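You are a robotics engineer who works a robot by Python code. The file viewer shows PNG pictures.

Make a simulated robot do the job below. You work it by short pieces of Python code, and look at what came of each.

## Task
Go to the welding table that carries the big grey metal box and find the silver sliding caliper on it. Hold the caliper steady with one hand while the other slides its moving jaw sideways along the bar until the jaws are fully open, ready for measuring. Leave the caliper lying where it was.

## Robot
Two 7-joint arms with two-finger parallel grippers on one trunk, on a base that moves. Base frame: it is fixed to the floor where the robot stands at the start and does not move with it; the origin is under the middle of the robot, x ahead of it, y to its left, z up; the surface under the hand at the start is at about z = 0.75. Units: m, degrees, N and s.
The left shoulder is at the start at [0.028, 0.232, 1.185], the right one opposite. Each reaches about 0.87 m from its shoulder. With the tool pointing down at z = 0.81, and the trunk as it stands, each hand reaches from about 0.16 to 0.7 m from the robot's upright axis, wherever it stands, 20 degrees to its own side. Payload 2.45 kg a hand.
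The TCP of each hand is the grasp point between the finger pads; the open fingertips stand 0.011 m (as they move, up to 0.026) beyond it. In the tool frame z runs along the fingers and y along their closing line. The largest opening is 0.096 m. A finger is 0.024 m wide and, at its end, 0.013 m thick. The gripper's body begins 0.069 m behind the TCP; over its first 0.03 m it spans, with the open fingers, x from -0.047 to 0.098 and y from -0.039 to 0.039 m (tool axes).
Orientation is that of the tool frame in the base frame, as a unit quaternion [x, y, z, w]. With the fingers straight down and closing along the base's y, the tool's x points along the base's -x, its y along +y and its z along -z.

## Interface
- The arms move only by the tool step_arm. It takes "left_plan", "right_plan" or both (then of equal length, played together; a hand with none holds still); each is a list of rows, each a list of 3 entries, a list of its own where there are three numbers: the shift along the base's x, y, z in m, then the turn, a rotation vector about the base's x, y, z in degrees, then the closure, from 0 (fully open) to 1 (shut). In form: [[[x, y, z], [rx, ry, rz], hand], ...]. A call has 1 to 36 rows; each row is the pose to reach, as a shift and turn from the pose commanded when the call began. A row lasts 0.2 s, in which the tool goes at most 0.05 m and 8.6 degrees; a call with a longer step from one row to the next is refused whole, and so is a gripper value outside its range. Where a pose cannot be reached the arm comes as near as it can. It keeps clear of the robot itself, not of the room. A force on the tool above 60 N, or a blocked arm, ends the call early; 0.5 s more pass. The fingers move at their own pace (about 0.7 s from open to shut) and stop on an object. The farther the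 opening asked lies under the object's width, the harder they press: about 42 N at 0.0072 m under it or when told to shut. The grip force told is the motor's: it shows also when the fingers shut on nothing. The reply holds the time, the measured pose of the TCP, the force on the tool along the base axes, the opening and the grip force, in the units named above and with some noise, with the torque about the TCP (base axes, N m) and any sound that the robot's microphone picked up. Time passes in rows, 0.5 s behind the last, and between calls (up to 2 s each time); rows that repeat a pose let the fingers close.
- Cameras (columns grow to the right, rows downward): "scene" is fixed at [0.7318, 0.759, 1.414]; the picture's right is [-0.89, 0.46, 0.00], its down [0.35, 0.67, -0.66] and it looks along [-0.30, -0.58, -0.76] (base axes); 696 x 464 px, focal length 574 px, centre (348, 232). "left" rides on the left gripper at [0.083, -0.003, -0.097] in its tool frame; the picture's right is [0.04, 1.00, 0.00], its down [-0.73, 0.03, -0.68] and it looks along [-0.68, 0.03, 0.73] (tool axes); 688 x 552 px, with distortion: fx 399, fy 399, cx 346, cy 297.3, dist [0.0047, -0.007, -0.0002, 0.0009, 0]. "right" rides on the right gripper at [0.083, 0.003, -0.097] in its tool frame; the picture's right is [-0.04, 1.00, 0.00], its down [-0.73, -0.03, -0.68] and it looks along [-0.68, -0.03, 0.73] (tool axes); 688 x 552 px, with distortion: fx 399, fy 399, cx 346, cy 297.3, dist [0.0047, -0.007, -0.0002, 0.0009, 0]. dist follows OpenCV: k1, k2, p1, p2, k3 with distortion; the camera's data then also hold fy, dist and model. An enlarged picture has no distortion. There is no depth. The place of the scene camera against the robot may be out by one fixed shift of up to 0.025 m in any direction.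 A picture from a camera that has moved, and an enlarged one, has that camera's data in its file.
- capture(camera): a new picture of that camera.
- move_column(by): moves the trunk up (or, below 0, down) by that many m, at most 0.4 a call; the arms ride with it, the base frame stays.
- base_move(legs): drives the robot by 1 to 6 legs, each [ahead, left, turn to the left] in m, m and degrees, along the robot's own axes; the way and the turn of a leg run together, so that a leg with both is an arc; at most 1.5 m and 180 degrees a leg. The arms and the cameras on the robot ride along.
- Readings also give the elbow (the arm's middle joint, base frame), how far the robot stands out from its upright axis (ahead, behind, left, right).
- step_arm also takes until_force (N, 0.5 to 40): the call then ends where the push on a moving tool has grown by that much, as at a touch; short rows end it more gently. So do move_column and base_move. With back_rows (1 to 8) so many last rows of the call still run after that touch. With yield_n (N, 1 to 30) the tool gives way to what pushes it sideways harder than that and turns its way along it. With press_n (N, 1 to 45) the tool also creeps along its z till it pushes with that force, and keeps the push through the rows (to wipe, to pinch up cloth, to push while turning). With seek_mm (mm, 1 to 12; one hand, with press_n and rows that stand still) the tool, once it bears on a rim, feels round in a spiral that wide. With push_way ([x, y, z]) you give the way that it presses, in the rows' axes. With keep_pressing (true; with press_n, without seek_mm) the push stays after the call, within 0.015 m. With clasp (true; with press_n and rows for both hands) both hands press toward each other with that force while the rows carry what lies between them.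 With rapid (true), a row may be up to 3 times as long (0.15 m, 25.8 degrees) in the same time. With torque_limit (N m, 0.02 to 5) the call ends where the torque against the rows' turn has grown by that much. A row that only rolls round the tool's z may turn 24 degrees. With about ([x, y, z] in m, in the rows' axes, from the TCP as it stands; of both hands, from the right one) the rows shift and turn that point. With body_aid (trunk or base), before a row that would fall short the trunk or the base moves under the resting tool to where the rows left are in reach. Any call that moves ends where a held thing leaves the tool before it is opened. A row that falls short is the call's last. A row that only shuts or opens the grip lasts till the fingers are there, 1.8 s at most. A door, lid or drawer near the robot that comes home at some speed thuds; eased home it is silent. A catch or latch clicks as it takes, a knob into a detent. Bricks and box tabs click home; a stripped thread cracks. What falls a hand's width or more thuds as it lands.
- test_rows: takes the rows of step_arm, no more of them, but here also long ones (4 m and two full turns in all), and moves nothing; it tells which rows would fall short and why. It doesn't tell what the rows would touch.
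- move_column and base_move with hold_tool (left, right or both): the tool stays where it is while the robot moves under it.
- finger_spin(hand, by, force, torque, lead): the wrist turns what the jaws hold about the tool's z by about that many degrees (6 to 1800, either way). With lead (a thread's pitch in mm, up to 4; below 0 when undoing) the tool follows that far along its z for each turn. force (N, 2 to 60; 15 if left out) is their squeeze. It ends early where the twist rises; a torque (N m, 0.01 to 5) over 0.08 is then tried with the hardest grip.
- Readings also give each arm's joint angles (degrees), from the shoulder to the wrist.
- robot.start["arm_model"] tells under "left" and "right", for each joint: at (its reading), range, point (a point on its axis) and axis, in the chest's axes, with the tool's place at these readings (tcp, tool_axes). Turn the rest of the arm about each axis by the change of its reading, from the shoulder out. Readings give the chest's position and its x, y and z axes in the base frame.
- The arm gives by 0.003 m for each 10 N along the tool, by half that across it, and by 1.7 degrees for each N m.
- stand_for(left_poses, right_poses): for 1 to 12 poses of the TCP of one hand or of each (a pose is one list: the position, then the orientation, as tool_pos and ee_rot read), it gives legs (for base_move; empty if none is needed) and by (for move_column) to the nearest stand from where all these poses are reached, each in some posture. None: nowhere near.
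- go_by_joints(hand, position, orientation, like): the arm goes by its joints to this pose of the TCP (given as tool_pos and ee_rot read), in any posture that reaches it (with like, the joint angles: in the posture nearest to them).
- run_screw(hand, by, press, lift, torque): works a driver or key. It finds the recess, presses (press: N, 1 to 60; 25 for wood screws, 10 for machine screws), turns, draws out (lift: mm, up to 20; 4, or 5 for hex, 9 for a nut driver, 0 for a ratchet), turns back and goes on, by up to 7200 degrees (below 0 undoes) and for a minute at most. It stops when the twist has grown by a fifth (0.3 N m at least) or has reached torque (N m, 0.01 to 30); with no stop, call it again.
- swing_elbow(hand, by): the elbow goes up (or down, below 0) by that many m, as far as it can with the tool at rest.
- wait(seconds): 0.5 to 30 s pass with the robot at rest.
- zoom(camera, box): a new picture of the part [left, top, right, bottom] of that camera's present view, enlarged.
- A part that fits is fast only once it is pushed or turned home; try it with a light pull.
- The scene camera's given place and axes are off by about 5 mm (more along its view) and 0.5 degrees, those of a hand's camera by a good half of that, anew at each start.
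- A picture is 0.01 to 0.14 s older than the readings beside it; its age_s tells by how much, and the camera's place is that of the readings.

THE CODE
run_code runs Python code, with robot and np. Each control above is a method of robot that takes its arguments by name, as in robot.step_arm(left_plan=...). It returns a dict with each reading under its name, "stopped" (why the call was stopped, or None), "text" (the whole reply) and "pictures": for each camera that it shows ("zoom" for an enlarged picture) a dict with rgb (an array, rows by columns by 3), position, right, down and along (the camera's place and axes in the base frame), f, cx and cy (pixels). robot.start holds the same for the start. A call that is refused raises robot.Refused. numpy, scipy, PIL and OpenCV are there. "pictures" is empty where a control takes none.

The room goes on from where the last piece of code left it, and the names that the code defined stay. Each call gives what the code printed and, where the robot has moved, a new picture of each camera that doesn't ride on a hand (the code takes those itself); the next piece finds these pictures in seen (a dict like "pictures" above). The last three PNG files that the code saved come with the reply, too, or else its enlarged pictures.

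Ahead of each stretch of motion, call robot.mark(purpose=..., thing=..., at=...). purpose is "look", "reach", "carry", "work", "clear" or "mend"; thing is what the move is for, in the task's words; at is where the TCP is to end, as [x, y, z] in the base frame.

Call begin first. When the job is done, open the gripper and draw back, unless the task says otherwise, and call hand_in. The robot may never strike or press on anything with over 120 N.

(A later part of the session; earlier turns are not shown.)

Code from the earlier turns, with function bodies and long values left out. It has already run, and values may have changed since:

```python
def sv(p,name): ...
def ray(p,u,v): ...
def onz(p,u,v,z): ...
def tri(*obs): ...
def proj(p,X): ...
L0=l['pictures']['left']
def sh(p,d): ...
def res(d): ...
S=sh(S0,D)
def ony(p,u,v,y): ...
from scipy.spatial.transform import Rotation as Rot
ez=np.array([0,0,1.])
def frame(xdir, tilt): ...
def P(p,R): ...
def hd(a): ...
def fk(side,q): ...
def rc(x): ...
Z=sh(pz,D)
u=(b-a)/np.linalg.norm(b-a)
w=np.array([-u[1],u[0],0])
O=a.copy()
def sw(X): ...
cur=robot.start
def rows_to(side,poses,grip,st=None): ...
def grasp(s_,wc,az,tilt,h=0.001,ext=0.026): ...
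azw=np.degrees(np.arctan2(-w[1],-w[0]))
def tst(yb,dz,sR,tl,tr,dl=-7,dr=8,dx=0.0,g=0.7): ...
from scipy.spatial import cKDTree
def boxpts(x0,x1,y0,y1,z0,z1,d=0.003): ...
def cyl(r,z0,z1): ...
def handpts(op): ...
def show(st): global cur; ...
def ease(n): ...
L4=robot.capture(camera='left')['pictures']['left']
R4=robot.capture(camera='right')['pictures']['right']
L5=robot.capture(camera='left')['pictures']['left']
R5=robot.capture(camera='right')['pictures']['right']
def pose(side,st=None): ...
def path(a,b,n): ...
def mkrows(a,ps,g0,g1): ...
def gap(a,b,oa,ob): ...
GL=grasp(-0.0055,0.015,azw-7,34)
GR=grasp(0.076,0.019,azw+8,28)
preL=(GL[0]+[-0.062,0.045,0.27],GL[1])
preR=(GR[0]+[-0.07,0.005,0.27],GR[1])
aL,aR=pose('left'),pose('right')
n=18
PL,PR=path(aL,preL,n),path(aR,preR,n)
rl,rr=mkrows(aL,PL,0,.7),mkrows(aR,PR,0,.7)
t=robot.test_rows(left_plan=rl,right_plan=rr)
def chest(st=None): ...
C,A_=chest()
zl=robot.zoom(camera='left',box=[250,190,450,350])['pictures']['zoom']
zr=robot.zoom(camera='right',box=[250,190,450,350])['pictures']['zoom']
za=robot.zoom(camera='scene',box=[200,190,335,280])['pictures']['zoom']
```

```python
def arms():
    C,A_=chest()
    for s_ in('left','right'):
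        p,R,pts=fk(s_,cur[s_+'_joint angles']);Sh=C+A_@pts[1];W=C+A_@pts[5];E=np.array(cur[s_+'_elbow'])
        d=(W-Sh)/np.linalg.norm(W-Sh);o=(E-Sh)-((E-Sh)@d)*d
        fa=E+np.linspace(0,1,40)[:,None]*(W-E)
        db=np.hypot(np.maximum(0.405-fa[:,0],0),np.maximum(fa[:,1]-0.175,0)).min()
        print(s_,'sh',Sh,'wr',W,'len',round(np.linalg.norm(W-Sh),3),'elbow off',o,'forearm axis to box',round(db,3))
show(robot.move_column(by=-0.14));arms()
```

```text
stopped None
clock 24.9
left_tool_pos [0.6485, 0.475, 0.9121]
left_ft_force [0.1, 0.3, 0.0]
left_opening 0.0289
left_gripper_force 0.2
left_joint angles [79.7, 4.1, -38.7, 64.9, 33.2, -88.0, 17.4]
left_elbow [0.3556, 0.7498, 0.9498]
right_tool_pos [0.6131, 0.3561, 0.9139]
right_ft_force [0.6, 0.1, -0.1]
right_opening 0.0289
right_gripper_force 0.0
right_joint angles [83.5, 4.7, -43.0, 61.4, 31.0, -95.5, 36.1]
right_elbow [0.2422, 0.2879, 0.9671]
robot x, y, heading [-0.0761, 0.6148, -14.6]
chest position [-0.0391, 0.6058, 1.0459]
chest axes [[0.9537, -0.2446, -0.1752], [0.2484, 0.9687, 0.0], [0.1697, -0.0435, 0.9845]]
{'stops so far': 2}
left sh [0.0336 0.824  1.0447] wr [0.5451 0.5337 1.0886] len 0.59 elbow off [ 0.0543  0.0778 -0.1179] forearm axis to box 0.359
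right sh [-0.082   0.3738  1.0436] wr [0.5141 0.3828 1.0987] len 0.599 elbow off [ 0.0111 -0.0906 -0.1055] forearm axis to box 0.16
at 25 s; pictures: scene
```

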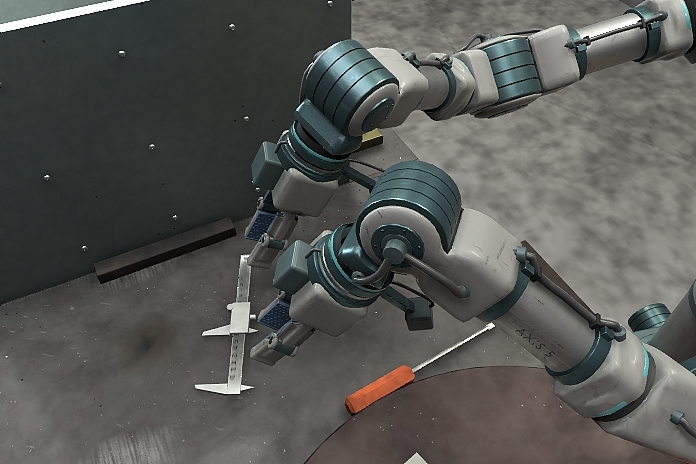

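```python
def grasp(s_,wc,az,tilt,roll=0,h=0.001,ext=0.0255):
    R=Rot.from_rotvec(w*np.radians(roll))*frame(hd(az),tilt);c=O+s_*u+wc*w+h*ez
    return c-R.apply([0.012,0,ext]),R
GL=grasp(-0.005,0.019,azw-10,36,-2);GR=grasp(0.0763,0.020,azw+12,30,3)
WL=GL[0]-GL[1].apply([0,0,.211]);WR=GR[0]-GR[1].apply([0,0,.211])
print('gap',gap(GL,GR,.029,.029),'wrists',WL,WR,np.linalg.norm(WL-WR))
for G in(GL,GR):
    hp=G[0]+G[1].apply(boxpts(.03,.098,-.026,.026,-.13,-.069));print('camera lowest',hp[hp[:,2].argmin()])
print(np.linalg.norm(WL-[0.053,0.819,0.995]),np.linalg.norm(WR-[-0.063,0.369,0.994]))
print('screwdriver handle',tri((S,349,406),(L0,470,309)),tri((S,410,372),(L0,485,246)))
preL=(GL[0]+[-0.02,0.016,0.088],GL[1]);preR=(GR[0]+[-0.022,-0.002,0.088],GR[1])
aL,aR=pose('left'),pose('right');n=6
rl,rr=mkrows(aL,path(aL,preL,n),.7,.7),mkrows(aR,path(aR,preR,n),.7,.7)
t=robot.test_rows(left_plan=rl,right_plan=rr);print(t['text'],gap(preL,preR,.029,.029))
if t['text'].startswith('every'):
    show(robot.step_arm(left_plan=rl,right_plan=rr));arms()
```

```text
gap 0.00516726473607112 wrists [0.6166 0.505  0.9485] [0.5763 0.3648 0.9604] 0.14637128149799677
camera lowest [0.6324 0.5184 0.7752]
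camera lowest [0.5607 0.3508 0.7871]
0.6467919856562111 0.6401544486234338
screwdriver handle (array([0.5917, 0.5223, 0.7678]), [0.0005, 0.0005]) (array([0.504 , 0.5165, 0.7629]), [0.0001, 0.0001])
every row is in reach 0.02301772250019103
stopped None
clock 27.2
left_tool_pos [0.6959, 0.4427, 0.8647]
left_ft_force [-0.5, -0.5, -0.3]
left_opening 0.0289
left_gripper_force 0.1
left_joint angles [82.9, -2.3, -37.8, 42.0, 34.4, -70.4, 7.5]
left_elbow [0.351, 0.7138, 0.9675]
right_tool_pos [0.6625, 0.3471, 0.8621]
right_ft_force [-0.3, -0.1, -0.4]
right_opening 0.0289
right_gripper_force 0.1
right_joint angles [84.1, 0.9, -42.3, 44.3, 31.4, -79.0, 27.7]
right_elbow [0.2488, 0.31, 0.9739]
robot x, y, heading [-0.0763, 0.6149, -14.6]
chest position [-0.0365, 0.6053, 1.0448]
chest axes [[0.9534, -0.2445, -0.177], [0.2484, 0.9687, 0.0001], [0.1714, -0.0441, 0.9842]]
{"left joints allow a turn about the tool's z of": [180.0, -180.0], "right joints allow a turn about the tool's z of": [160.0, -210.0], 'stops so far': 2}
left sh [0.0362 0.8235 1.0436] wr [0.5952 0.516  1.0347] len 0.638 elbow off [ 0.0259  0.0492 -0.0715] forearm axis to box 0.341
right sh [-0.0794  0.3733  1.0425] wr [0.5548 0.3606 1.0436] len 0.634 elbow off [-0.001  -0.0567 -0.0692] forearm axis to box 0.159
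at 27 s; pictures: scene
```

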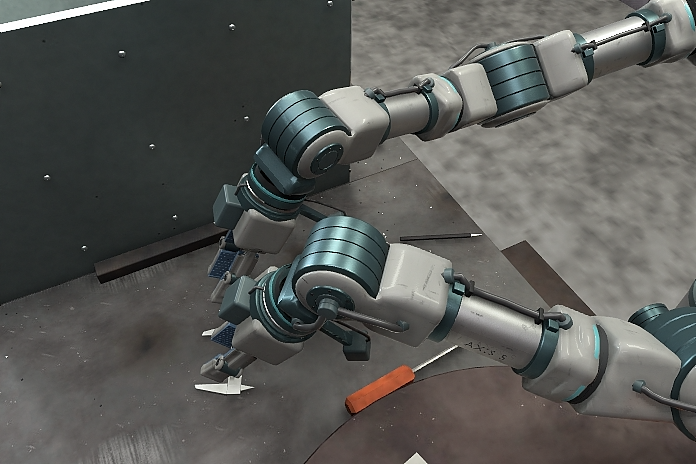

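```python
st=robot.swing_elbow(hand='left',by=0.055);cur=st;print(st['stopped'],st['left_elbow'],st['left_joint angles'])
if st['left_elbow'][2]>0.99:
    show(robot.move_column(by=-0.05));arms()
    L7=robot.capture(camera='left')['pictures']['left'];sv(L7,'l.png')
    R7=robot.capture(camera='right')['pictures']['right'];sv(R7,'r.png')
```

```text
None [0.3657, 0.7426, 1.0278] [96.3, 5.6, -81.1, 42.2, 71.9, -57.3, 18.8]
stopped None
clock 29.8
left_tool_pos [0.6948, 0.4422, 0.8173]
left_ft_force [-0.8, 0.0, 0.1]
left_opening 0.0289
left_gripper_force 0.0
left_joint angles [87.0, 2.8, -46.5, 50.7, 41.3, -72.0, 13.9]
left_elbow [0.3704, 0.7342, 0.91]
right_tool_pos [0.662, 0.3476, 0.8158]
right_ft_force [0.0, 0.0, -0.4]
right_opening 0.0289
right_gripper_force 0.1
right_joint angles [81.6, -3.3, -25.4, 52.4, 15.4, -86.2, 22.3]
right_elbow [0.2562, 0.3248, 0.8867]
robot x, y, heading [-0.076, 0.6148, -14.6]
chest position [-0.0217, 0.6019, 0.9958]
chest axes [[0.9376, -0.2404, -0.2511], [0.2483, 0.9687, -0.0001], [0.2433, -0.0622, 0.968]]
{'stops so far': 2}
left sh [0.0509 0.8201 0.9933] wr [0.5947 0.5172 0.9896] len 0.623 elbow off [ 0.0387  0.0705 -0.0814] forearm axis to box 0.342
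right sh [-0.0648  0.3699  0.9923] wr [0.5542 0.3605 0.9975] len 0.619 elbow off [ 0.0003 -0.0403 -0.1083] forearm axis to box 0.166
at 30 s; pictures: scene, l.png, r.png
```

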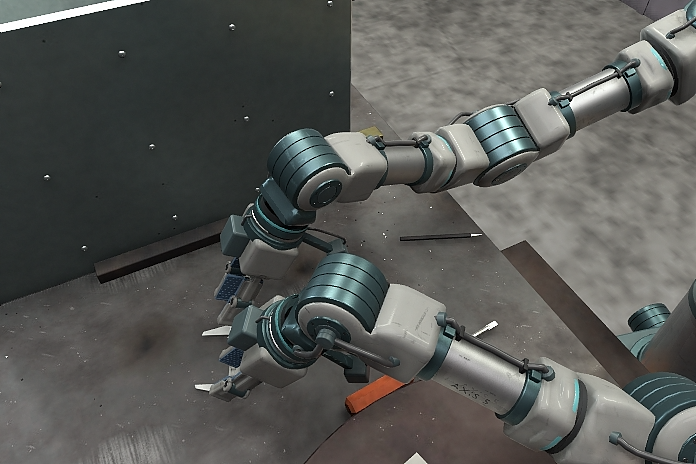

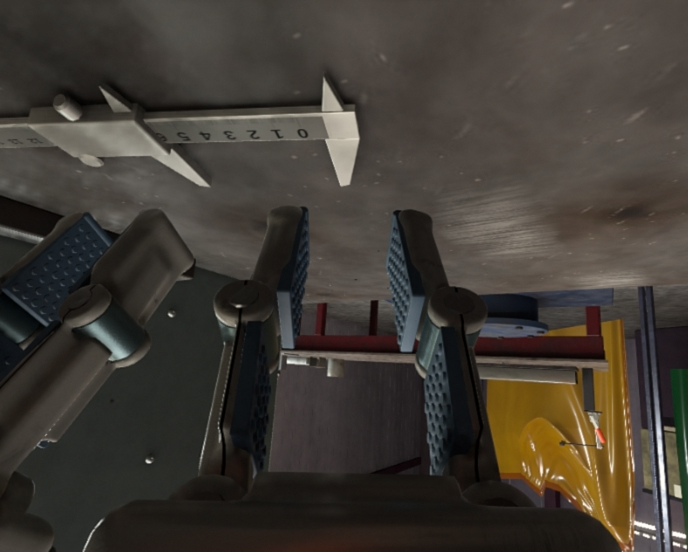

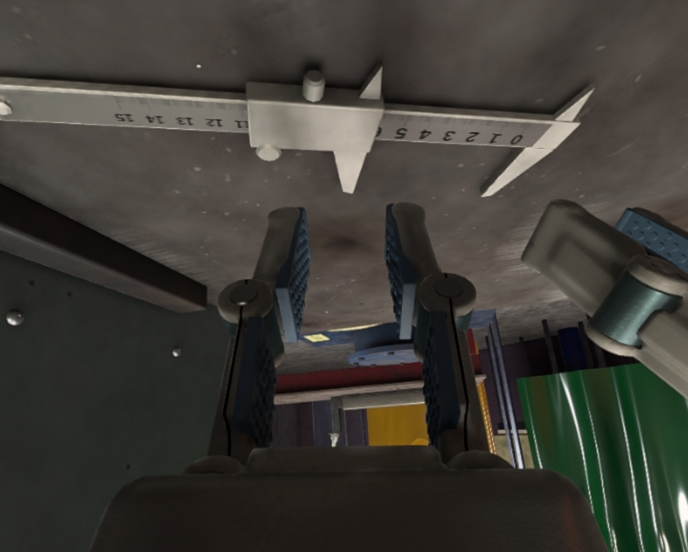

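```python
zl=robot.zoom(camera='left',box=[260,65,430,201])['pictures']['zoom']; sv(zl,'zl.png')
zr=robot.zoom(camera='right',box=[235,60,410,200])['pictures']['zoom']; sv(zr,'zr.png')
zr2=robot.zoom(camera='right',box=[440,70,610,206])['pictures']['zoom']; sv(zr2,'zr2.png')
for nm,a,b in(('small fixed',(325,75),(595,88)),('small mov',(100,87),(381,66)),('mov tip in',(210,187),(353,193)),('fix tip in',(340,186),(481,196)),('fix tip out',(349,185),(491,196)),('head',(355,111),(580,123))):
    X,e=tri((L7,*a),(R7,*b));print(nm,sw(X).round(1),e,sw(onz(L7,*a,.7545)).round(1),sw(onz(R7,*b,.7545)).round(1))
print('speck',onz(R7,199,66,.7505),tri((R7,199,66),(Z,390,164)))
```

```text
small fixed [ -3.6 -20.8   0.1] [0.0011, 0.0011] [ -5.  -27.6   4.5] [  0.1 -23.2   4.5]
small mov [ 77.6 -24.    2.7] [0.0009, 0.0009] [ 74.9 -27.5   4.5] [ 77.8 -24.4   4.5]
mov tip in [72.6 49.   3.7] [0.0001, 0.0001] [71.6 47.2  4.5] [72.8 47.9  4.5]
fix tip in [ 2.9 52.   1.8] [0.0002, 0.0002] [ 2.  47.3  4.5] [ 5.9 47.4  4.5]
fix tip out [-2.  50.7  2.3] [0.0, 0.0] [-2.7 46.3  4.5] [ 0.4 47.2  4.5]
head [-11.5  -3.2   0.5] [0.0006, 0.0006] [-12.4  -9.7   4.5] [-7.6 -6.6  4.5]
speck [0.6301 0.3135 0.7505] (array([0.6303, 0.314 , 0.7496]), [0.0009, 0.0009])
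at 30 s; pictures: zl.png, zr.png, zr2.png
```

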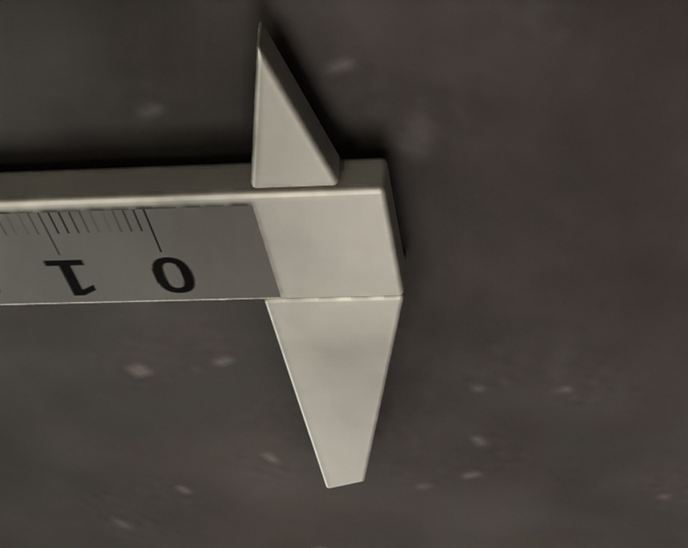

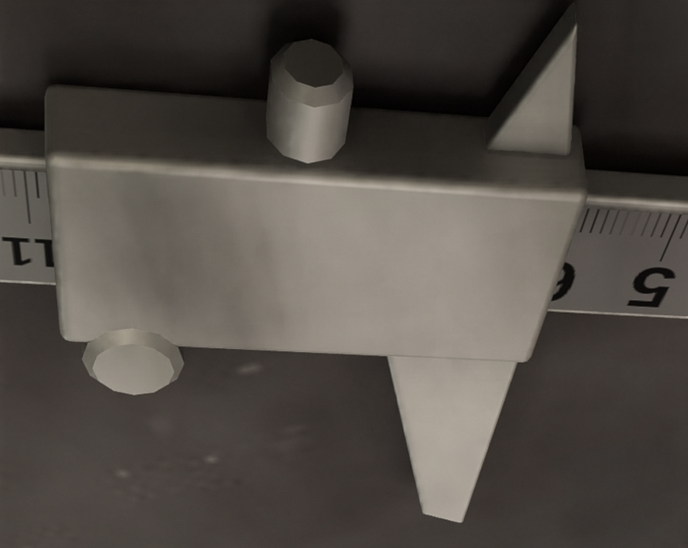

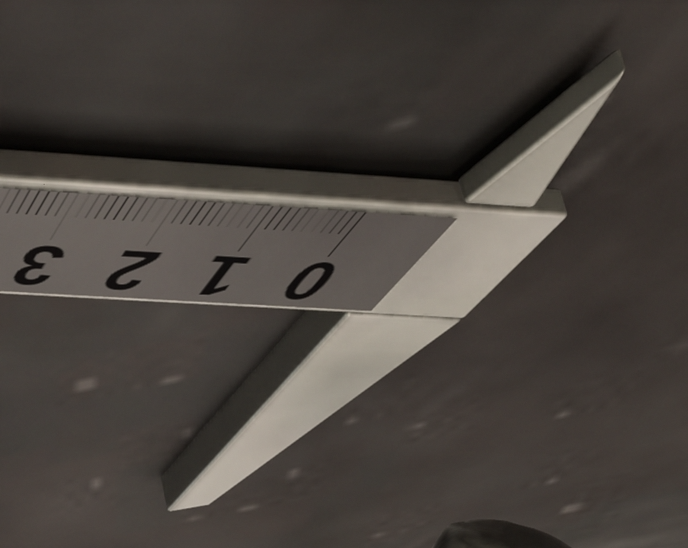

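```python
for nm,a,b in(('small tip',(258,52),(624,70)),('head',(386,191),(566,212)),('root out',(402,297),(461,318)),('root in',(267,301),(350,314)),('tip in',(328,488),(168,510)),('tip out',(364,481),(209,505))):
    X,e=tri((zl,*a),(zr2,*b));print(nm,sw(X).round(1),e,'L',sw(onz(zl,*a,.754)).round(1),'R',sw(onz(zr2,*b,.754)).round(1))
for nm,a,z in(('root in',(515,363),.754),('root out',(389,357),.754),('tip in',(462,522),.754),('tip out',(424,513),.754),('sl front',(531,360),.757),('sl rear',(62,337),.757),('wheel',(133,366),.759)):
    print(nm,sw(onz(zr,*a,z)).round(1))
zr3=robot.zoom(camera='right',box=[0,50,150,170])['pictures']['zoom']; sv(zr3,'zr3.png')
for s_,p_,uv in(('left',L7,((307,207),(393,210))),('right',R7,((305,207),(386,204)))):
    p,R=pose(s_)
    for a in uv:
        o,d=ray(p_,*a);o=R.inv().apply(o-p);d=R.inv().apply(d);print(s_,'pad corner in tool',(o+d*(0.012-o[0])/d[0])*1000)
a=onz(R7,553,149,.754);b=onz(R7,2,121,.754);print('dir R',(b-a)/np.linalg.norm(b-a),sw(a),sw(b),'pin',sw(onz(R7,3,108,.757)))
a=onz(L7,359,138,.754);b=onz(L7,2,147.5,.754);print('dir L',(b-a)/np.linalg.norm(b-a),u)
```

```text
small tip [ -3.1 -20.8   0.6] [0.0007, 0.0007] L [ -4.2 -25.8   4. ] R [ -0. -23.   4.]
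head [-11.6  -3.2   0.7] [0.0003, 0.0003] L [-12.4  -8.2   4. ] R [-8.1 -6.3  4. ]
root out [-11.4  12.8   1.2] [0.0002, 0.0002] L [-12.1   8.1   4. ] R [-8.4  9.7  4. ]
root in [ 2.6 12.3  1.7] [0.0003, 0.0003] L [1.7 8.2 4. ] R [ 4.6 10.1  4. ]
tip in [ 2.5 52.7  1.8] [0.0001, 0.0001] L [ 1.7 48.5  4. ] R [ 4.9 48.9  4. ]
tip out [-2.4 50.9  1.8] [0.0, 0.0] L [-3.1 46.7  4. ] R [-0.  47.5  4. ]
root in [73.  18.1  4. ]
root out [86.4 18.1  4. ]
tip in [72.8 49.1  4. ]
tip out [77.9 47.3  4. ]
sl front [72.6 13.6  7. ]
sl rear [119.4  13.5   7. ]
wheel [112.7  14.8   9. ]
left pad corner in tool [ 12.     -11.4286  25.3178]
left pad corner in tool [12.     18.8631 25.391 ]
right pad corner in tool [ 12.     -13.9581  24.3833]
right pad corner in tool [12.     13.7631 24.4343]
dir R [-0.4211 -0.907   0.    ] [-7.927   9.8457  4.    ] [200.9003  10.3437   4.    ] pin [194.7196   0.6013   7.    ]
dir L [-0.4245 -0.9054  0.    ] [-0.4233 -0.906  -0.    ]
at 30 s; pictures: zr3.png
```

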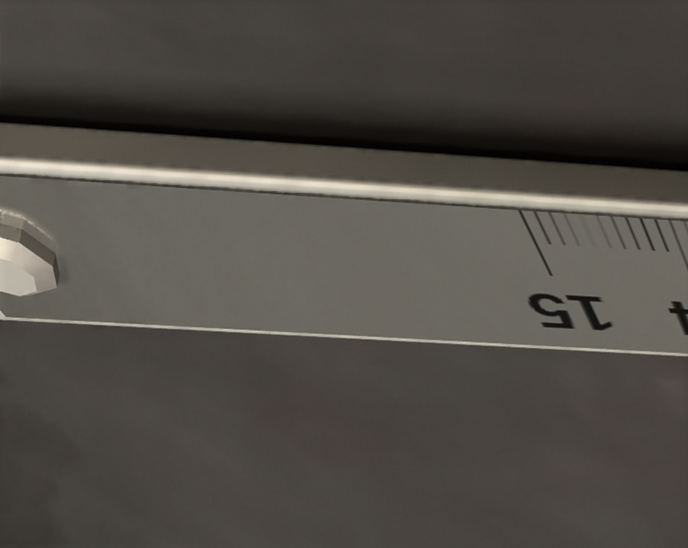

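```python
def GLh(h,s_=-0.001,wc=0.020): return grasp(s_,wc,azw-10,36,-2,h,0.025)
def GRh(h,s_=0.0797,wc=0.0215): return grasp(s_,wc,azw+12,30,3,h,0.025)
aL,aR=pose('left'),pose('right');n=7
bL,bR=GLh(0.008),GRh(0.012,0.083)
rl,rr=mkrows(aL,path(aL,bL,n),.74,.74),mkrows(aR,path(aR,bR,n),.7,.7)
t=robot.test_rows(left_plan=rl,right_plan=rr);print(t['text'],gap(bL,bR,.025,.029))
def corners(side):
    p,R=pose(side);o=cur[side+'_opening']/2
    return [sw(p+R.apply([0.012,y,0.025])).round(1) for y in(-o,o)]
if t['text'].startswith('every'):
    robot.mark(purpose='reach',thing='silver sliding caliper (fixed jaw)',at=list(map(float,GLh(0.001)[0])))
    show(robot.step_arm(left_plan=rl,right_plan=rr));arms()
    print(corners('left'),corners('right'),pose('left')[0]-bL[0],pose('right')[0]-bR[0],np.degrees((pose('left')[1]*bL[1].inv()).as_rotvec()),np.degrees((pose('right')[1]*bR[1].inv()).as_rotvec()))
    L8=robot.capture(camera='left')['pictures']['left'];sv(L8,'l.png')
    R8=robot.capture(camera='right')['pictures']['right'];sv(R8,'r.png')
```

```text
every row is in reach 0.009713166162005795
stopped None
clock 32.4
left_tool_pos [0.7164, 0.4257, 0.7819]
left_ft_force [-0.1, -1.1, 0.0]
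left_opening 0.0247
left_gripper_force 0.1
left_joint angles [89.8, -4.2, -46.3, 32.4, 41.6, -62.2, 7.3]
left_elbow [0.3599, 0.6945, 0.9284]
right_tool_pos [0.6819, 0.3428, 0.7868]
right_ft_force [0.3, -1.2, 0.0]
right_opening 0.0289
right_gripper_force 0.0
right_joint angles [83.9, -5.0, -25.5, 41.3, 15.1, -77.8, 20.6]
right_elbow [0.2643, 0.3354, 0.9011]
robot x, y, heading [-0.0762, 0.6149, -14.6]
chest position [-0.021, 0.6018, 0.9955]
chest axes [[0.9373, -0.2403, -0.2525], [0.2484, 0.9687, 0.0001], [0.2446, -0.0629, 0.9676]]
{"left joints allow a turn about the tool's z of": [180.0, -170.0], "right joints allow a turn about the tool's z of": [170.0, -200.0], 'stops so far': 2}
left sh [0.0516 0.82   0.993 ] wr [0.6156 0.4977 0.9536] len 0.651 elbow off [ 0.0195  0.0395 -0.0444] forearm axis to box 0.323
right sh [-0.0641  0.3698  0.9919] wr [0.5744 0.356  0.968 ] len 0.639 elbow off [-0.0035 -0.0272 -0.0784] forearm axis to box 0.169
[array([ 9.2, 18.5,  5.1]), array([-15.1,  22.8,   4.3])] [array([97.3, 24.6,  8.5]), array([69. , 18.6,  9.9])] [ 0.0014  0.0015 -0.0033] [ 0.0001 -0.0001 -0.0028] [-0.0043 -0.1927  0.0128] [-0.1458  0.0244 -0.1504]
at 32 s; pictures: scene, l.png, r.png
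```

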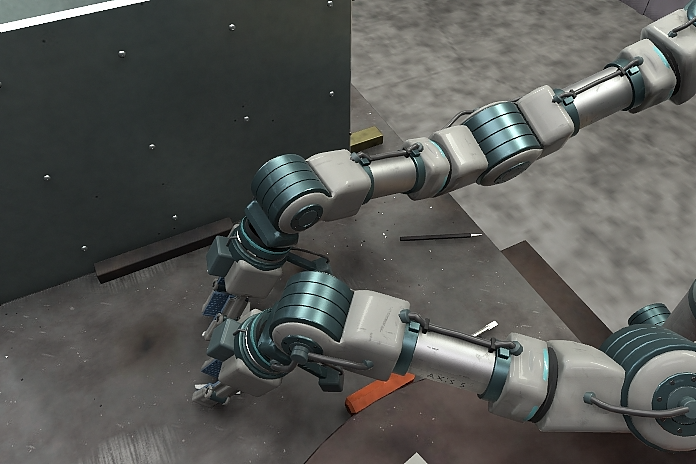

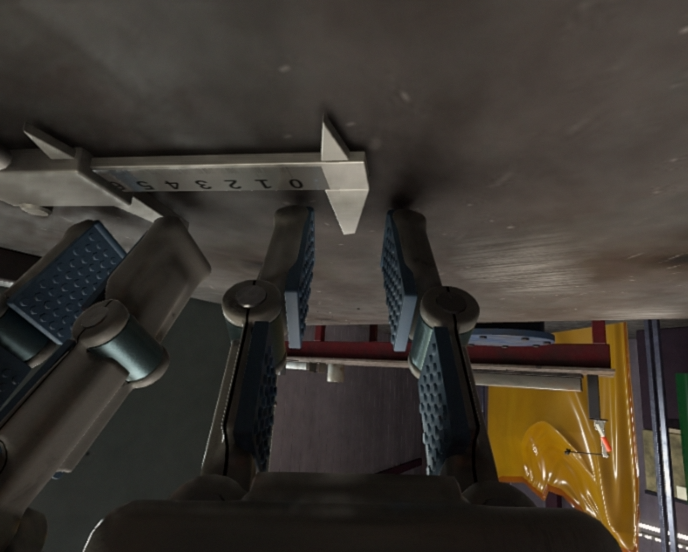

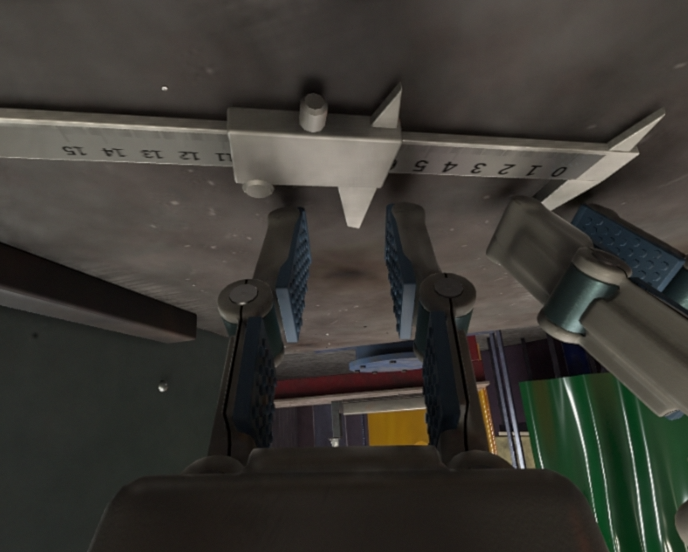

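```python
def V(x): return [float(a) for a in x]
def brief():
    print('stopped',cur['stopped'],[ (k,cur[k]) for k in cur if 'sound' in k or 'heard' in k])
    for s_ in('left','right'): print(s_,cur[s_+'_tool_pos'],'F',cur[s_+'_ft_force'],'T',cur[s_+'_ft_torque'],'open',cur[s_+'_opening'],'grip',cur[s_+'_gripper_force'],corners(s_))
rows=[[V(u*0.0012*min(1,i/3)-ez*0.0008*i),[0,0,0],0.74] for i in range(1,13)]
cur=robot.step_arm(left_plan=rows,until_force=3);brief();print(cur['text'])
zl=robot.zoom(camera='left',box=[265,130,435,266])['pictures']['zoom']; sv(zl,'zl.png')
zr=robot.zoom(camera='right',box=[480,110,670,262])['pictures']['zoom']; sv(zr,'zr.png')
```

```text
stopped stopped in row 9 (left hand): the force on the tool changed by as much as was asked; the commanded pose now lies on the row's line, as far along as the tool got []
left [0.7157, 0.4249, 0.7794] F [0.9, 0.5, 0.8] T [0.02, 0.03, -0.01] open 0.0247 grip 0.0 [array([10.2, 18.2,  2.6]), array([-14. ,  22.5,   1.8])]
right [0.6818, 0.3429, 0.7869] F [0.0, -0.8, 0.1] T [0.0, 0.04, -0.04] open 0.0289 grip 0.1 [array([97.2, 24.5,  8.6]), array([69. , 18.5, 10. ])]
clock: 34.6
left_tool_pos: [0.7157, 0.4249, 0.7794]
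left_ee_rot: [0.282, 0.907, -0.11, 0.293]
left_ft_force: [0.9, 0.5, 0.8]
left_ft_torque: [0.02, 0.03, -0.01]
left_opening: 0.0247
left_gripper_force: 0.0
left_joint angles: [89.7, -4.5, -46.3, 31.7, 41.5, -61.7, 7.1]
left_elbow: [0.362, 0.6921, 0.9249]
right_tool_pos: [0.6818, 0.3429, 0.7869]
right_ee_rot: [0.117, 0.957, -0.007, 0.265]
right_ft_force: [0.0, -0.8, 0.1]
right_ft_torque: [0.0, 0.04, -0.04]
right_opening: 0.0289
right_gripper_force: 0.1
right_joint angles: [84.0, -5.0, -25.5, 41.2, 15.1, -77.8, 20.6]
right_elbow: [0.2643, 0.3354, 0.9011]
left joints allow a turn about the tool's z of: [180.0, -170.0]
trunk travel left (down, up): [-0.163, 0.404]
robot x, y, heading: [-0.0763, 0.6149, -14.6]
stands out: [0.85, 0.299, 0.296, 0.293]
chest position: [-0.0213, 0.6019, 0.9954]
chest axes: [[0.9373, -0.2404, -0.2524], [0.2484, 0.9687, 0.0001], [0.2444, -0.0628, 0.9676]]
stops so far: 2
stopped in row 9 (left hand): the force on the tool changed by as much as was asked; the commanded pose now lies on the row's line, as far along as the tool got
at 35 s; pictures: scene, zl.png, zr.png
```

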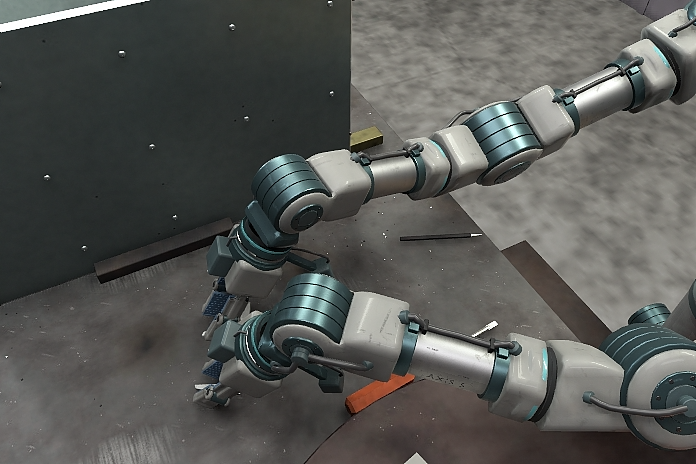

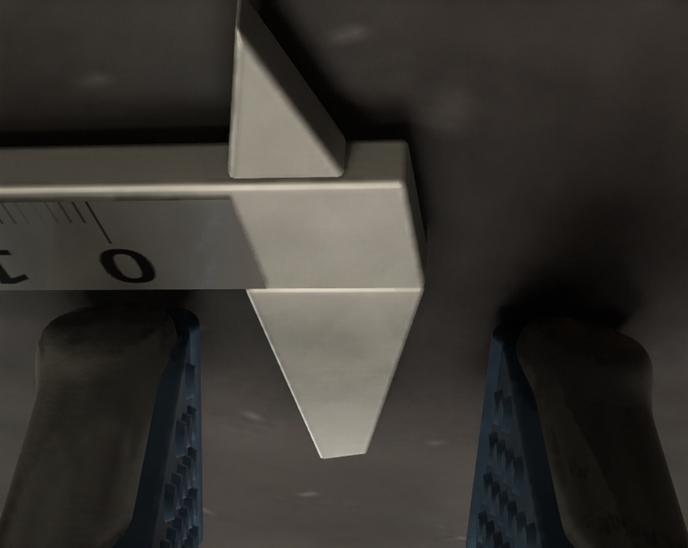

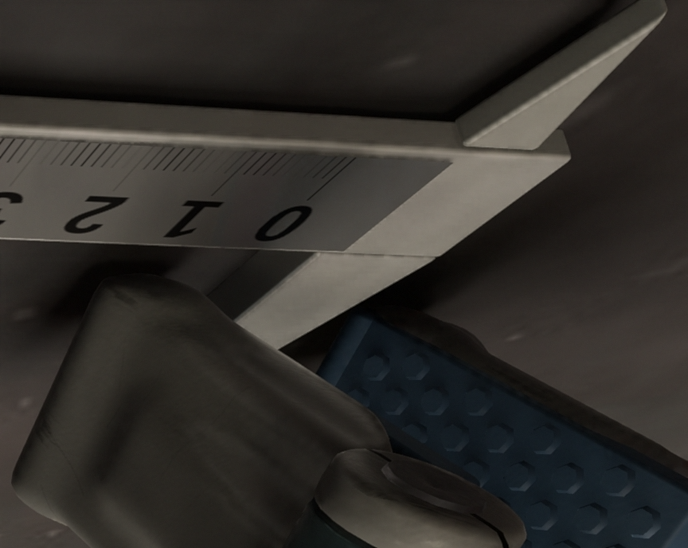

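```python
for nm,a,b in(('outer pad corner',(502,321),(362,311)),('root out top',(423,289),(438,257)),('root in top',(247,289),(316,254)),('head top',(406,182),(570,155)),('head bottom',(406,142),(563,130)),('inner finger corner',(52,322),(108,277))):
    X,e=tri((zl,*a),(zr,*b));print(nm,sw(X).round(1),e)
```

```text
outer pad corner [-15.9  28.5  -1.3] [0.0003, 0.0003]
root out top [-10.3  12.3   2.8] [0.0006, 0.0006]
root in top [ 4.  12.2  2.9] [0.0004, 0.0004]
head top [-10.5  -3.6   2.1] [0.0004, 0.0004]
head bottom [-10.4  -3.8  -0.7] [0.0003, 0.0003]
inner finger corner [22.8 18.9  2.4] [0.0007, 0.0007]
at 35 s; pictures: none, as the robot has not moved
```

```python
robot.mark(purpose='work',thing='silver sliding caliper (hold it steady by the fixed jaw)',at=V(cur['left_tool_pos']))
rows=[[V(u*0.0006*min(1,i/2)+ez*0.0005*min(1,i/2)),[0,0,0],g] for i,g in zip(range(1,6),(0.80,0.86,0.93,0.93,0.93))]
cur=robot.step_arm(left_plan=rows);brief()
zl=robot.zoom(camera='left',box=[265,130,435,266])['pictures']['zoom']; sv(zl,'zl.png')
zr=robot.zoom(camera='right',box=[480,110,670,262])['pictures']['zoom']; sv(zr,'zr.png')
R9=robot.capture(camera='right')['pictures']['right'];sv(R9,'r.png')
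```

```text
stopped None []
left [0.7156, 0.4236, 0.7778] F [-0.2, 1.1, -0.2] T [-0.01, 0.02, -0.02] open 0.0112 grip 21.7 [array([ 4.7, 19.9,  0.7]), array([-6.3, 21.8,  0.4])]
right [0.6818, 0.3428, 0.787] F [0.0, 0.2, 1.1] T [-0.01, -0.03, -0.01] open 0.0289 grip 0.0 [array([97.3, 24.5,  8.7]), array([69.1, 18.6, 10.1])]
at 36 s; pictures: scene, zl.png, zr.png, r.png
```

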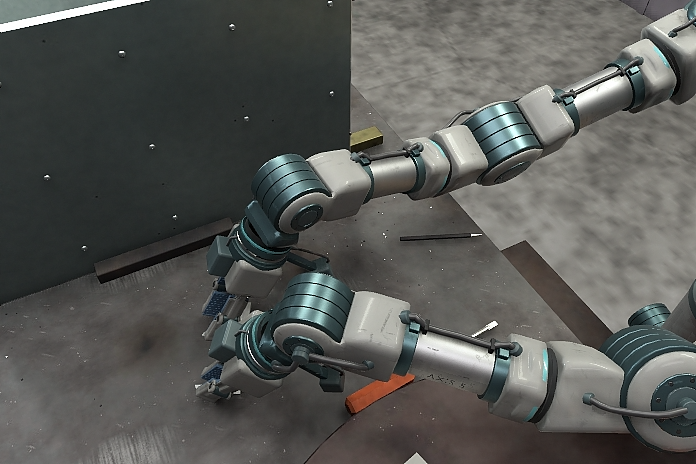

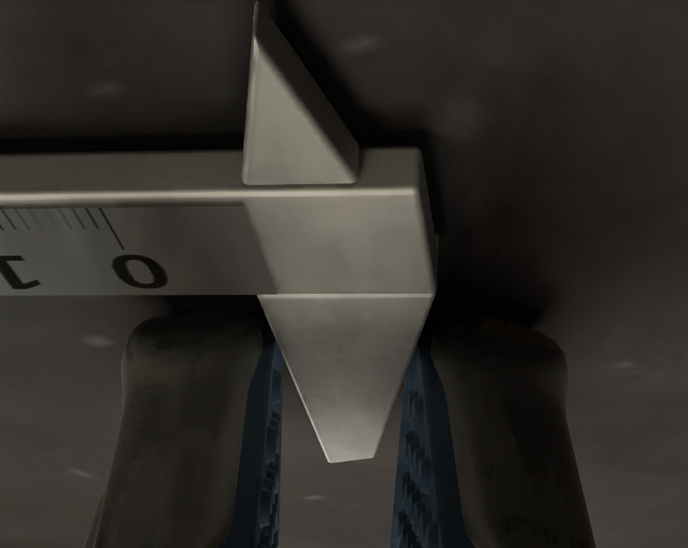

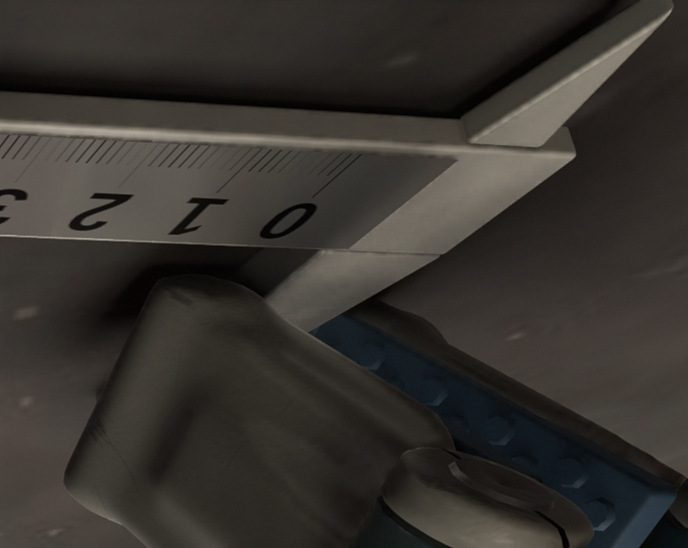

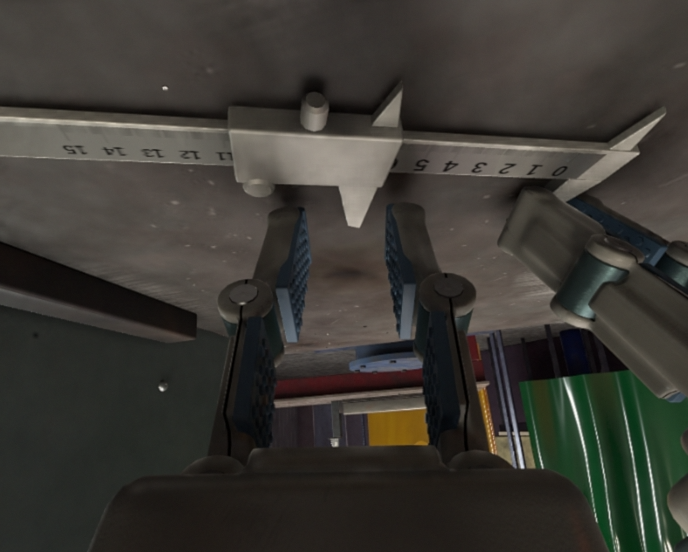

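```python
rows=[[V(-u*0.0025*min(1,i/3)-ez*d),[0,0,0],0.70] for i,d in enumerate([0.002,0.004,0.0055,0.0065,0.0073,0.0081,0.0089,0.0097,0.0105,0.0113,0.0121,0.0129],1)]
t=robot.test_rows(right_plan=rows);print(t['text'])
if t['text'].startswith('every'):
    robot.mark(purpose='reach',thing='moving jaw of the caliper',at=V(GRh(0.0005)[0]))
    cur=robot.step_arm(right_plan=rows,until_force=3.5);brief()
    zr=robot.zoom(camera='right',box=[230,110,440,278])['pictures']['zoom']; sv(zr,'zr.png')
    zl=robot.zoom(camera='left',box=[20,110,220,270])['pictures']['zoom']; sv(zl,'zl.png')
```

```text
every row is in reach
stopped stopped in row 9 (right hand): the force on the tool changed by as much as was asked; the commanded pose now lies on the row's line, as far along as the tool got []
left [0.7156, 0.4236, 0.7778] F [0.6, -0.7, 1.0] T [0.01, 0.02, -0.01] open 0.0112 grip 21.6 [array([ 4.7, 19.9,  0.7]), array([-6.3, 21.8,  0.4])]
right [0.6819, 0.345, 0.7801] F [-0.5, -0.3, 0.4] T [0.01, 0.02, -0.03] open 0.0289 grip 0.1 [array([95.3, 23.7,  1.8]), array([67. , 17.7,  3.2])]
at 39 s; pictures: scene, zr.png, zl.png
```

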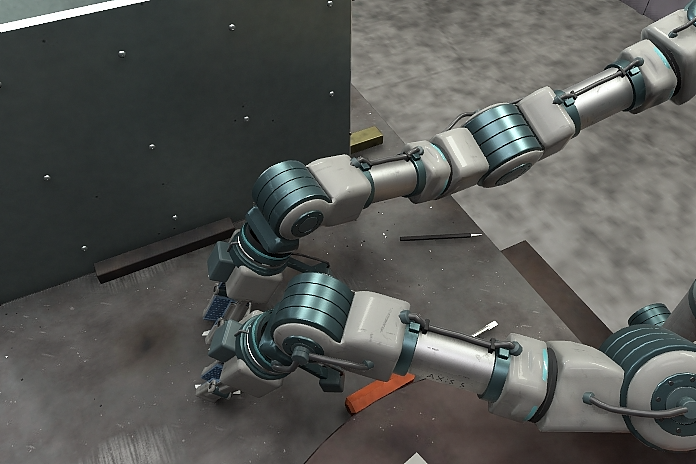

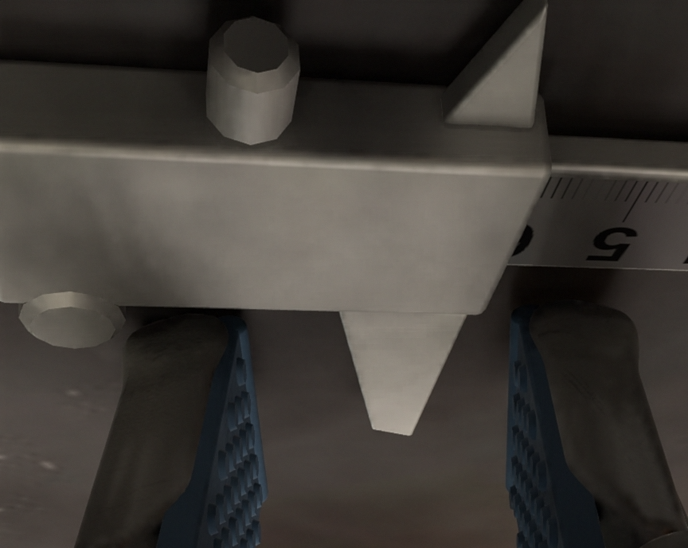

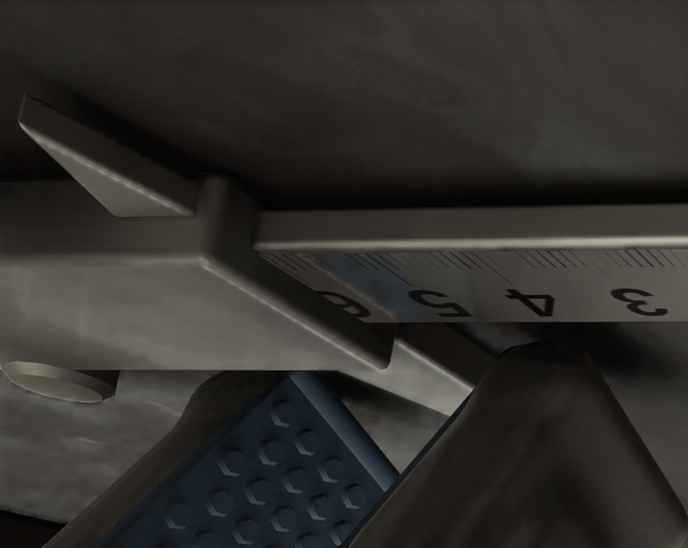

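```python
rows=[[V(ez*0.0006*min(1,i/2)),[0,0,0],g] for i,g in zip(range(1,5),(0.78,0.85,0.92,0.92))]
cur=robot.step_arm(right_plan=rows);brief()
zr=robot.zoom(camera='right',box=[230,110,440,278])['pictures']['zoom']; sv(zr,'zr.png')
p_start=pose('right')[0]
if 0.009<cur['right_opening']<0.017 and cur['right_gripper_force']>10 and abs(cur['right_ft_force'][2])<4:
    robot.mark(purpose='work',thing='moving jaw of the caliper',at=V(p_start+0.076*u))
    ds=[0.002]+list(0.002+0.0048*np.arange(1,14))+[0.0675]+list(0.0675+0.0015*np.arange(1,13))
    rows=[[V(u*d),[0,0,0],0.92] for d in ds]
    t=robot.test_rows(right_plan=rows);print(t['text'])
    if t['text'].startswith('every'):
        cur=robot.step_arm(right_plan=rows,until_force=12);brief();arms();print('travel',(pose('right')[0]-p_start)@u)
        R10=robot.capture(camera='right')['pictures']['right'];sv(R10,'r.png')
        L10=robot.capture(camera='left')['pictures']['left'];sv(L10,'l.png')
```

```text
stopped None []
left [0.7159, 0.4233, 0.7778] F [0.4, -0.9, 0.0] T [-0.04, -0.01, 0.04] open 0.0112 grip 21.3 [array([ 4.9, 20.3,  0.7]), array([-6.2, 22.2,  0.4])]
right [0.6838, 0.3446, 0.7781] F [-0.2, -0.2, 0.2] T [0.03, 0.06, 0.0] open 0.0123 grip 20.7 [array([86.7, 23.8,  0.2]), array([74.7, 21.3,  0.8])]
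every row is in reach
stopped stopped in row 25 (right hand): the force on the tool changed by as much as was asked; the commanded pose now lies on the row's line, as far along as the tool got []
left [0.7129, 0.419, 0.7778] F [-1.0, -2.8, -0.2] T [-0.08, 0.07, 0.05] open 0.0112 grip 21.1 [array([10.4, 19.3,  0.8]), array([-0.6, 21.3,  0.4])]
right [0.6497, 0.2752, 0.7795] F [1.8, 2.7, -0.1] T [0.0, 0.01, -0.01] open 0.0123 grip 20.8 [array([163.8,  22.4,   1.6]), array([151.8,  19.9,   2.3])]
left sh [0.0514 0.8195 0.9931] wr [0.6125 0.4927 0.9499] len 0.651 elbow off [ 0.0201  0.0404 -0.044 ] forearm axis to box 0.318
right sh [-0.0643  0.3693  0.9918] wr [0.5414 0.2885 0.9612] len 0.612 elbow off [-0.0117 -0.0442 -0.1152] forearm axis to box 0.111
travel 0.0773102048002187
at 46 s; pictures: scene, zr.png, r.png, l.png
```

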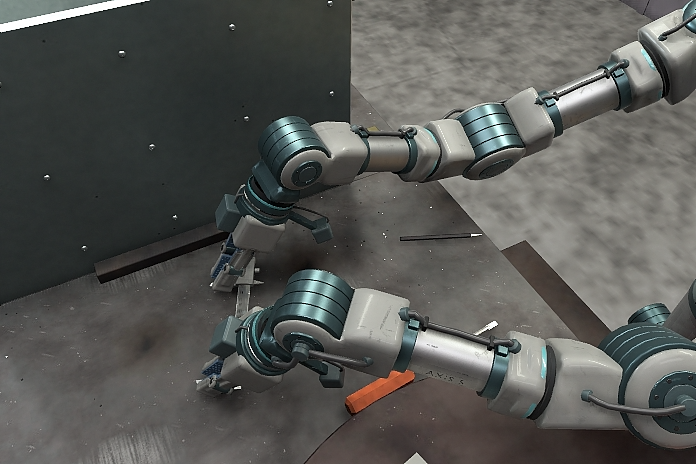

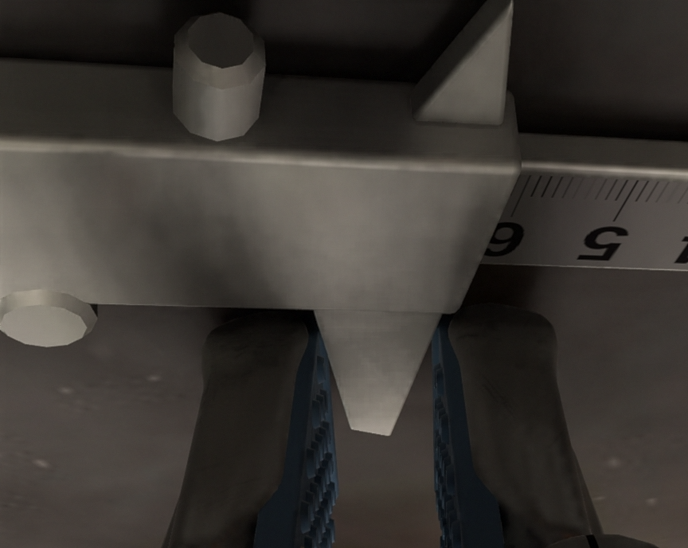

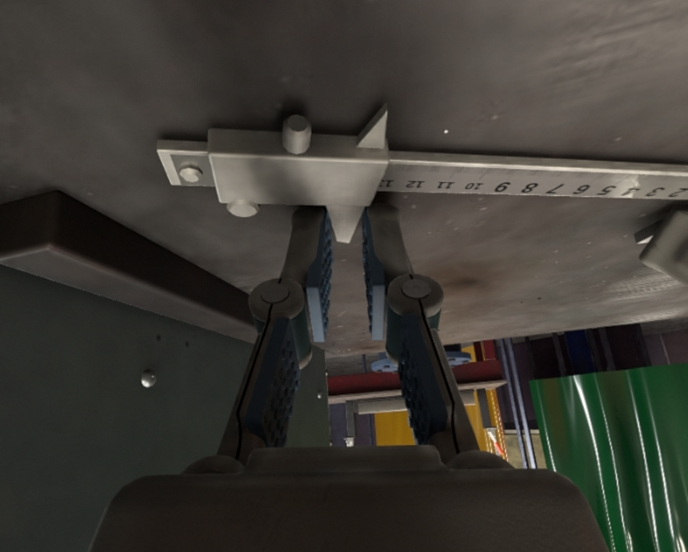

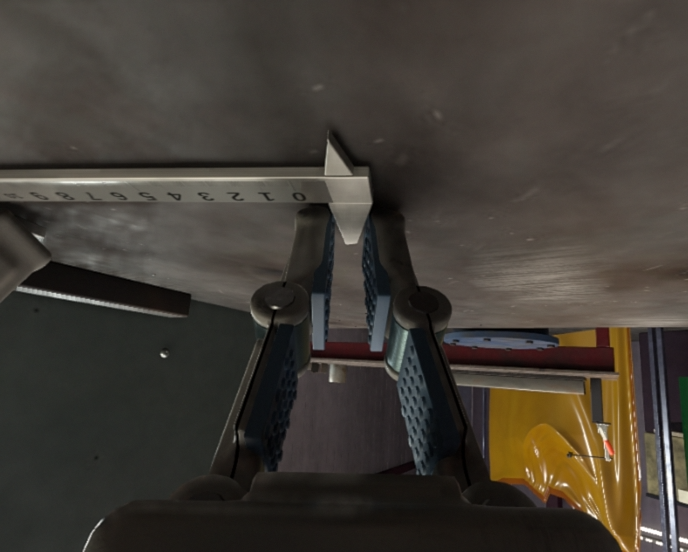

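```python
zr=robot.zoom(camera='right',box=[145,115,275,219])['pictures']['zoom']; sv(zr,'zr.png')
zr2=robot.zoom(camera='right',box=[330,115,460,219])['pictures']['zoom']; sv(zr2,'zr2.png')
zs=robot.zoom(camera='scene',box=[190,235,310,315])['pictures']['zoom']; sv(zs,'zs.png')
for nm,a,z in(('tail',(170,184),.754),('pin',(190,177),.7565),('slider rear',(220,203),.757),('slider front',(370,206),.757),('mov tip',(349,243),.754)): print(nm,sw(onz(R10,*a,z)).round(1))
print('fix tip',sw(onz(L10,346,245,.754)).round(1));print(cur['text'])
```

```text
tail [212.    9.3   4. ]
pin [205.    1.6   6.5]
slider rear [198.7  14.3   7. ]
slider front [151.5  14.4   7. ]
mov tip [151.8  49.8   4. ]
fix tip [10.5 54.9  4. ]
clock: 45.9
left_tool_pos: [0.7129, 0.419, 0.7778]
left_ee_rot: [0.282, 0.907, -0.115, 0.293]
left_ft_force: [-1.0, -2.8, -0.2]
left_ft_torque: [-0.08, 0.07, 0.05]
left_opening: 0.0112
left_gripper_force: 21.1
left_joint angles: [89.4, -4.7, -46.2, 32.4, 41.4, -61.8, 7.7]
left_elbow: [0.3613, 0.6911, 0.9268]
right_tool_pos: [0.6497, 0.2752, 0.7795]
right_ee_rot: [0.118, 0.956, -0.004, 0.267]
right_ft_force: [1.8, 2.7, -0.1]
right_ft_torque: [0.0, 0.01, -0.01]
right_opening: 0.0123
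right_gripper_force: 20.8
right_joint angles: [76.8, 3.5, -22.6, 55.8, 17.6, -83.4, 16.8]
right_elbow: [0.2371, 0.2833, 0.8608]
right joints allow a turn about the tool's z of: [180.0, -200.0]
trunk travel left (down, up): [-0.163, 0.404]
robot x, y, heading: [-0.0762, 0.6149, -14.6]
stands out: [0.845, 0.299, 0.295, 0.311]
chest position: [-0.0212, 0.6013, 0.9955]
chest axes: [[0.9373, -0.2402, -0.2524], [0.2484, 0.9687, 0.0006], [0.2444, -0.0633, 0.9676]]
stops so far: 2
stopped in row 25 (right hand): the force on the tool changed by as much as was asked; the commanded pose now lies on the row's line, as far along as the tool got
at 46 s; pictures: zr.png, zr2.png, zs.png
```

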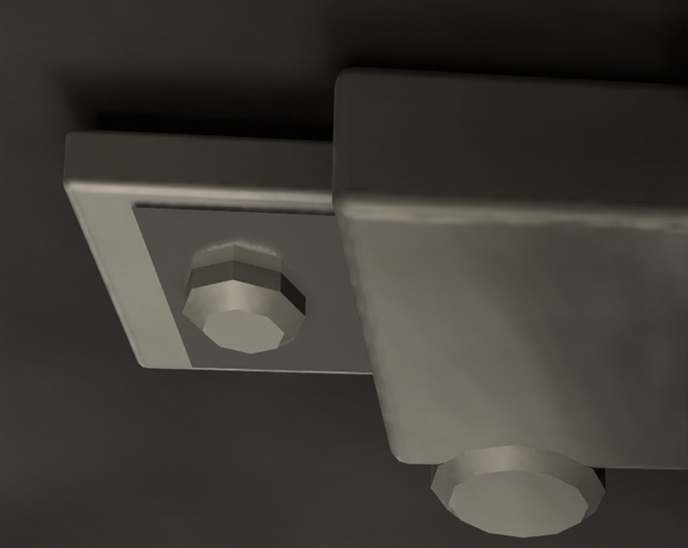

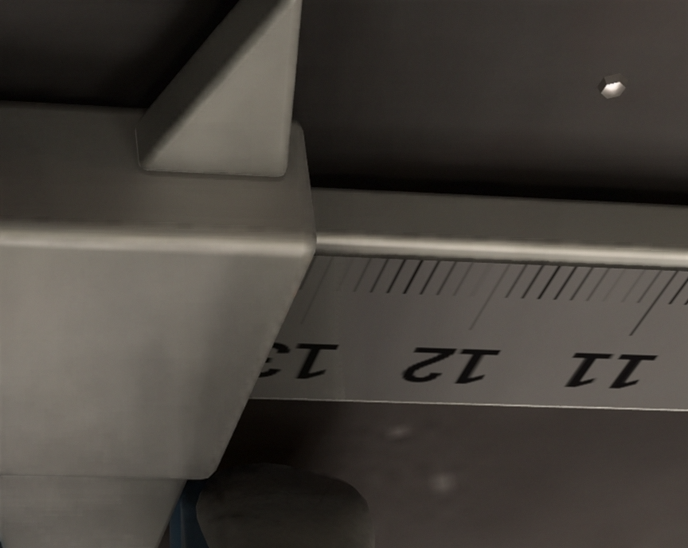

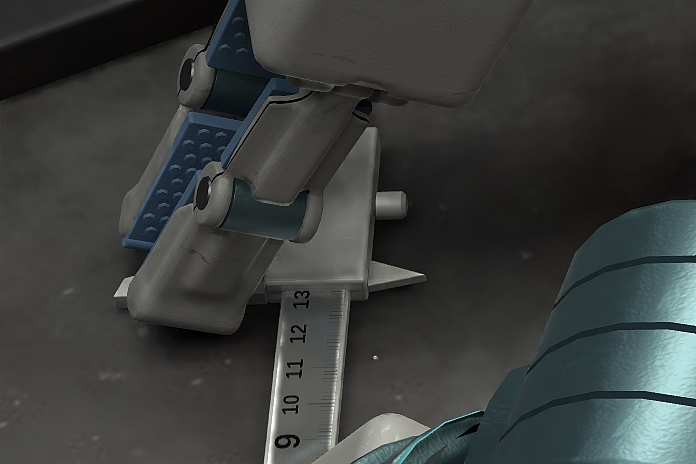

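```python
robot.mark(purpose='work',thing='silver sliding caliper (check that the jaws are fully open)',at=V(pose('left')[0]-0.003*u))
rows=[[V(-u*d),[0,0,0],0.93] for d in (0.001,0.002,0.003)]
cur=robot.step_arm(left_plan=rows);brief()
zr=robot.zoom(camera='right',box=[145,115,275,219])['pictures']['zoom']; sv(zr,'zr.png')
zr2=robot.zoom(camera='right',box=[330,115,460,219])['pictures']['zoom']; sv(zr2,'zr2.png')
```

```text
stopped None []
left [0.7135, 0.4188, 0.7792] F [-1.9, -4.7, 0.1] T [-0.11, 0.01, 0.01] open 0.0112 grip 21.2 [array([10.3, 19.9,  2.2]), array([-0.7, 21.9,  1.7])]
right [0.6514, 0.2764, 0.7802] F [2.3, 3.8, -0.3] T [0.05, 0.01, -0.1] open 0.0123 grip 20.4 [array([162.1,  23.3,   2.3]), array([150.1,  20.8,   2.9])]
at 47 s; pictures: scene, zr.png, zr2.png
```

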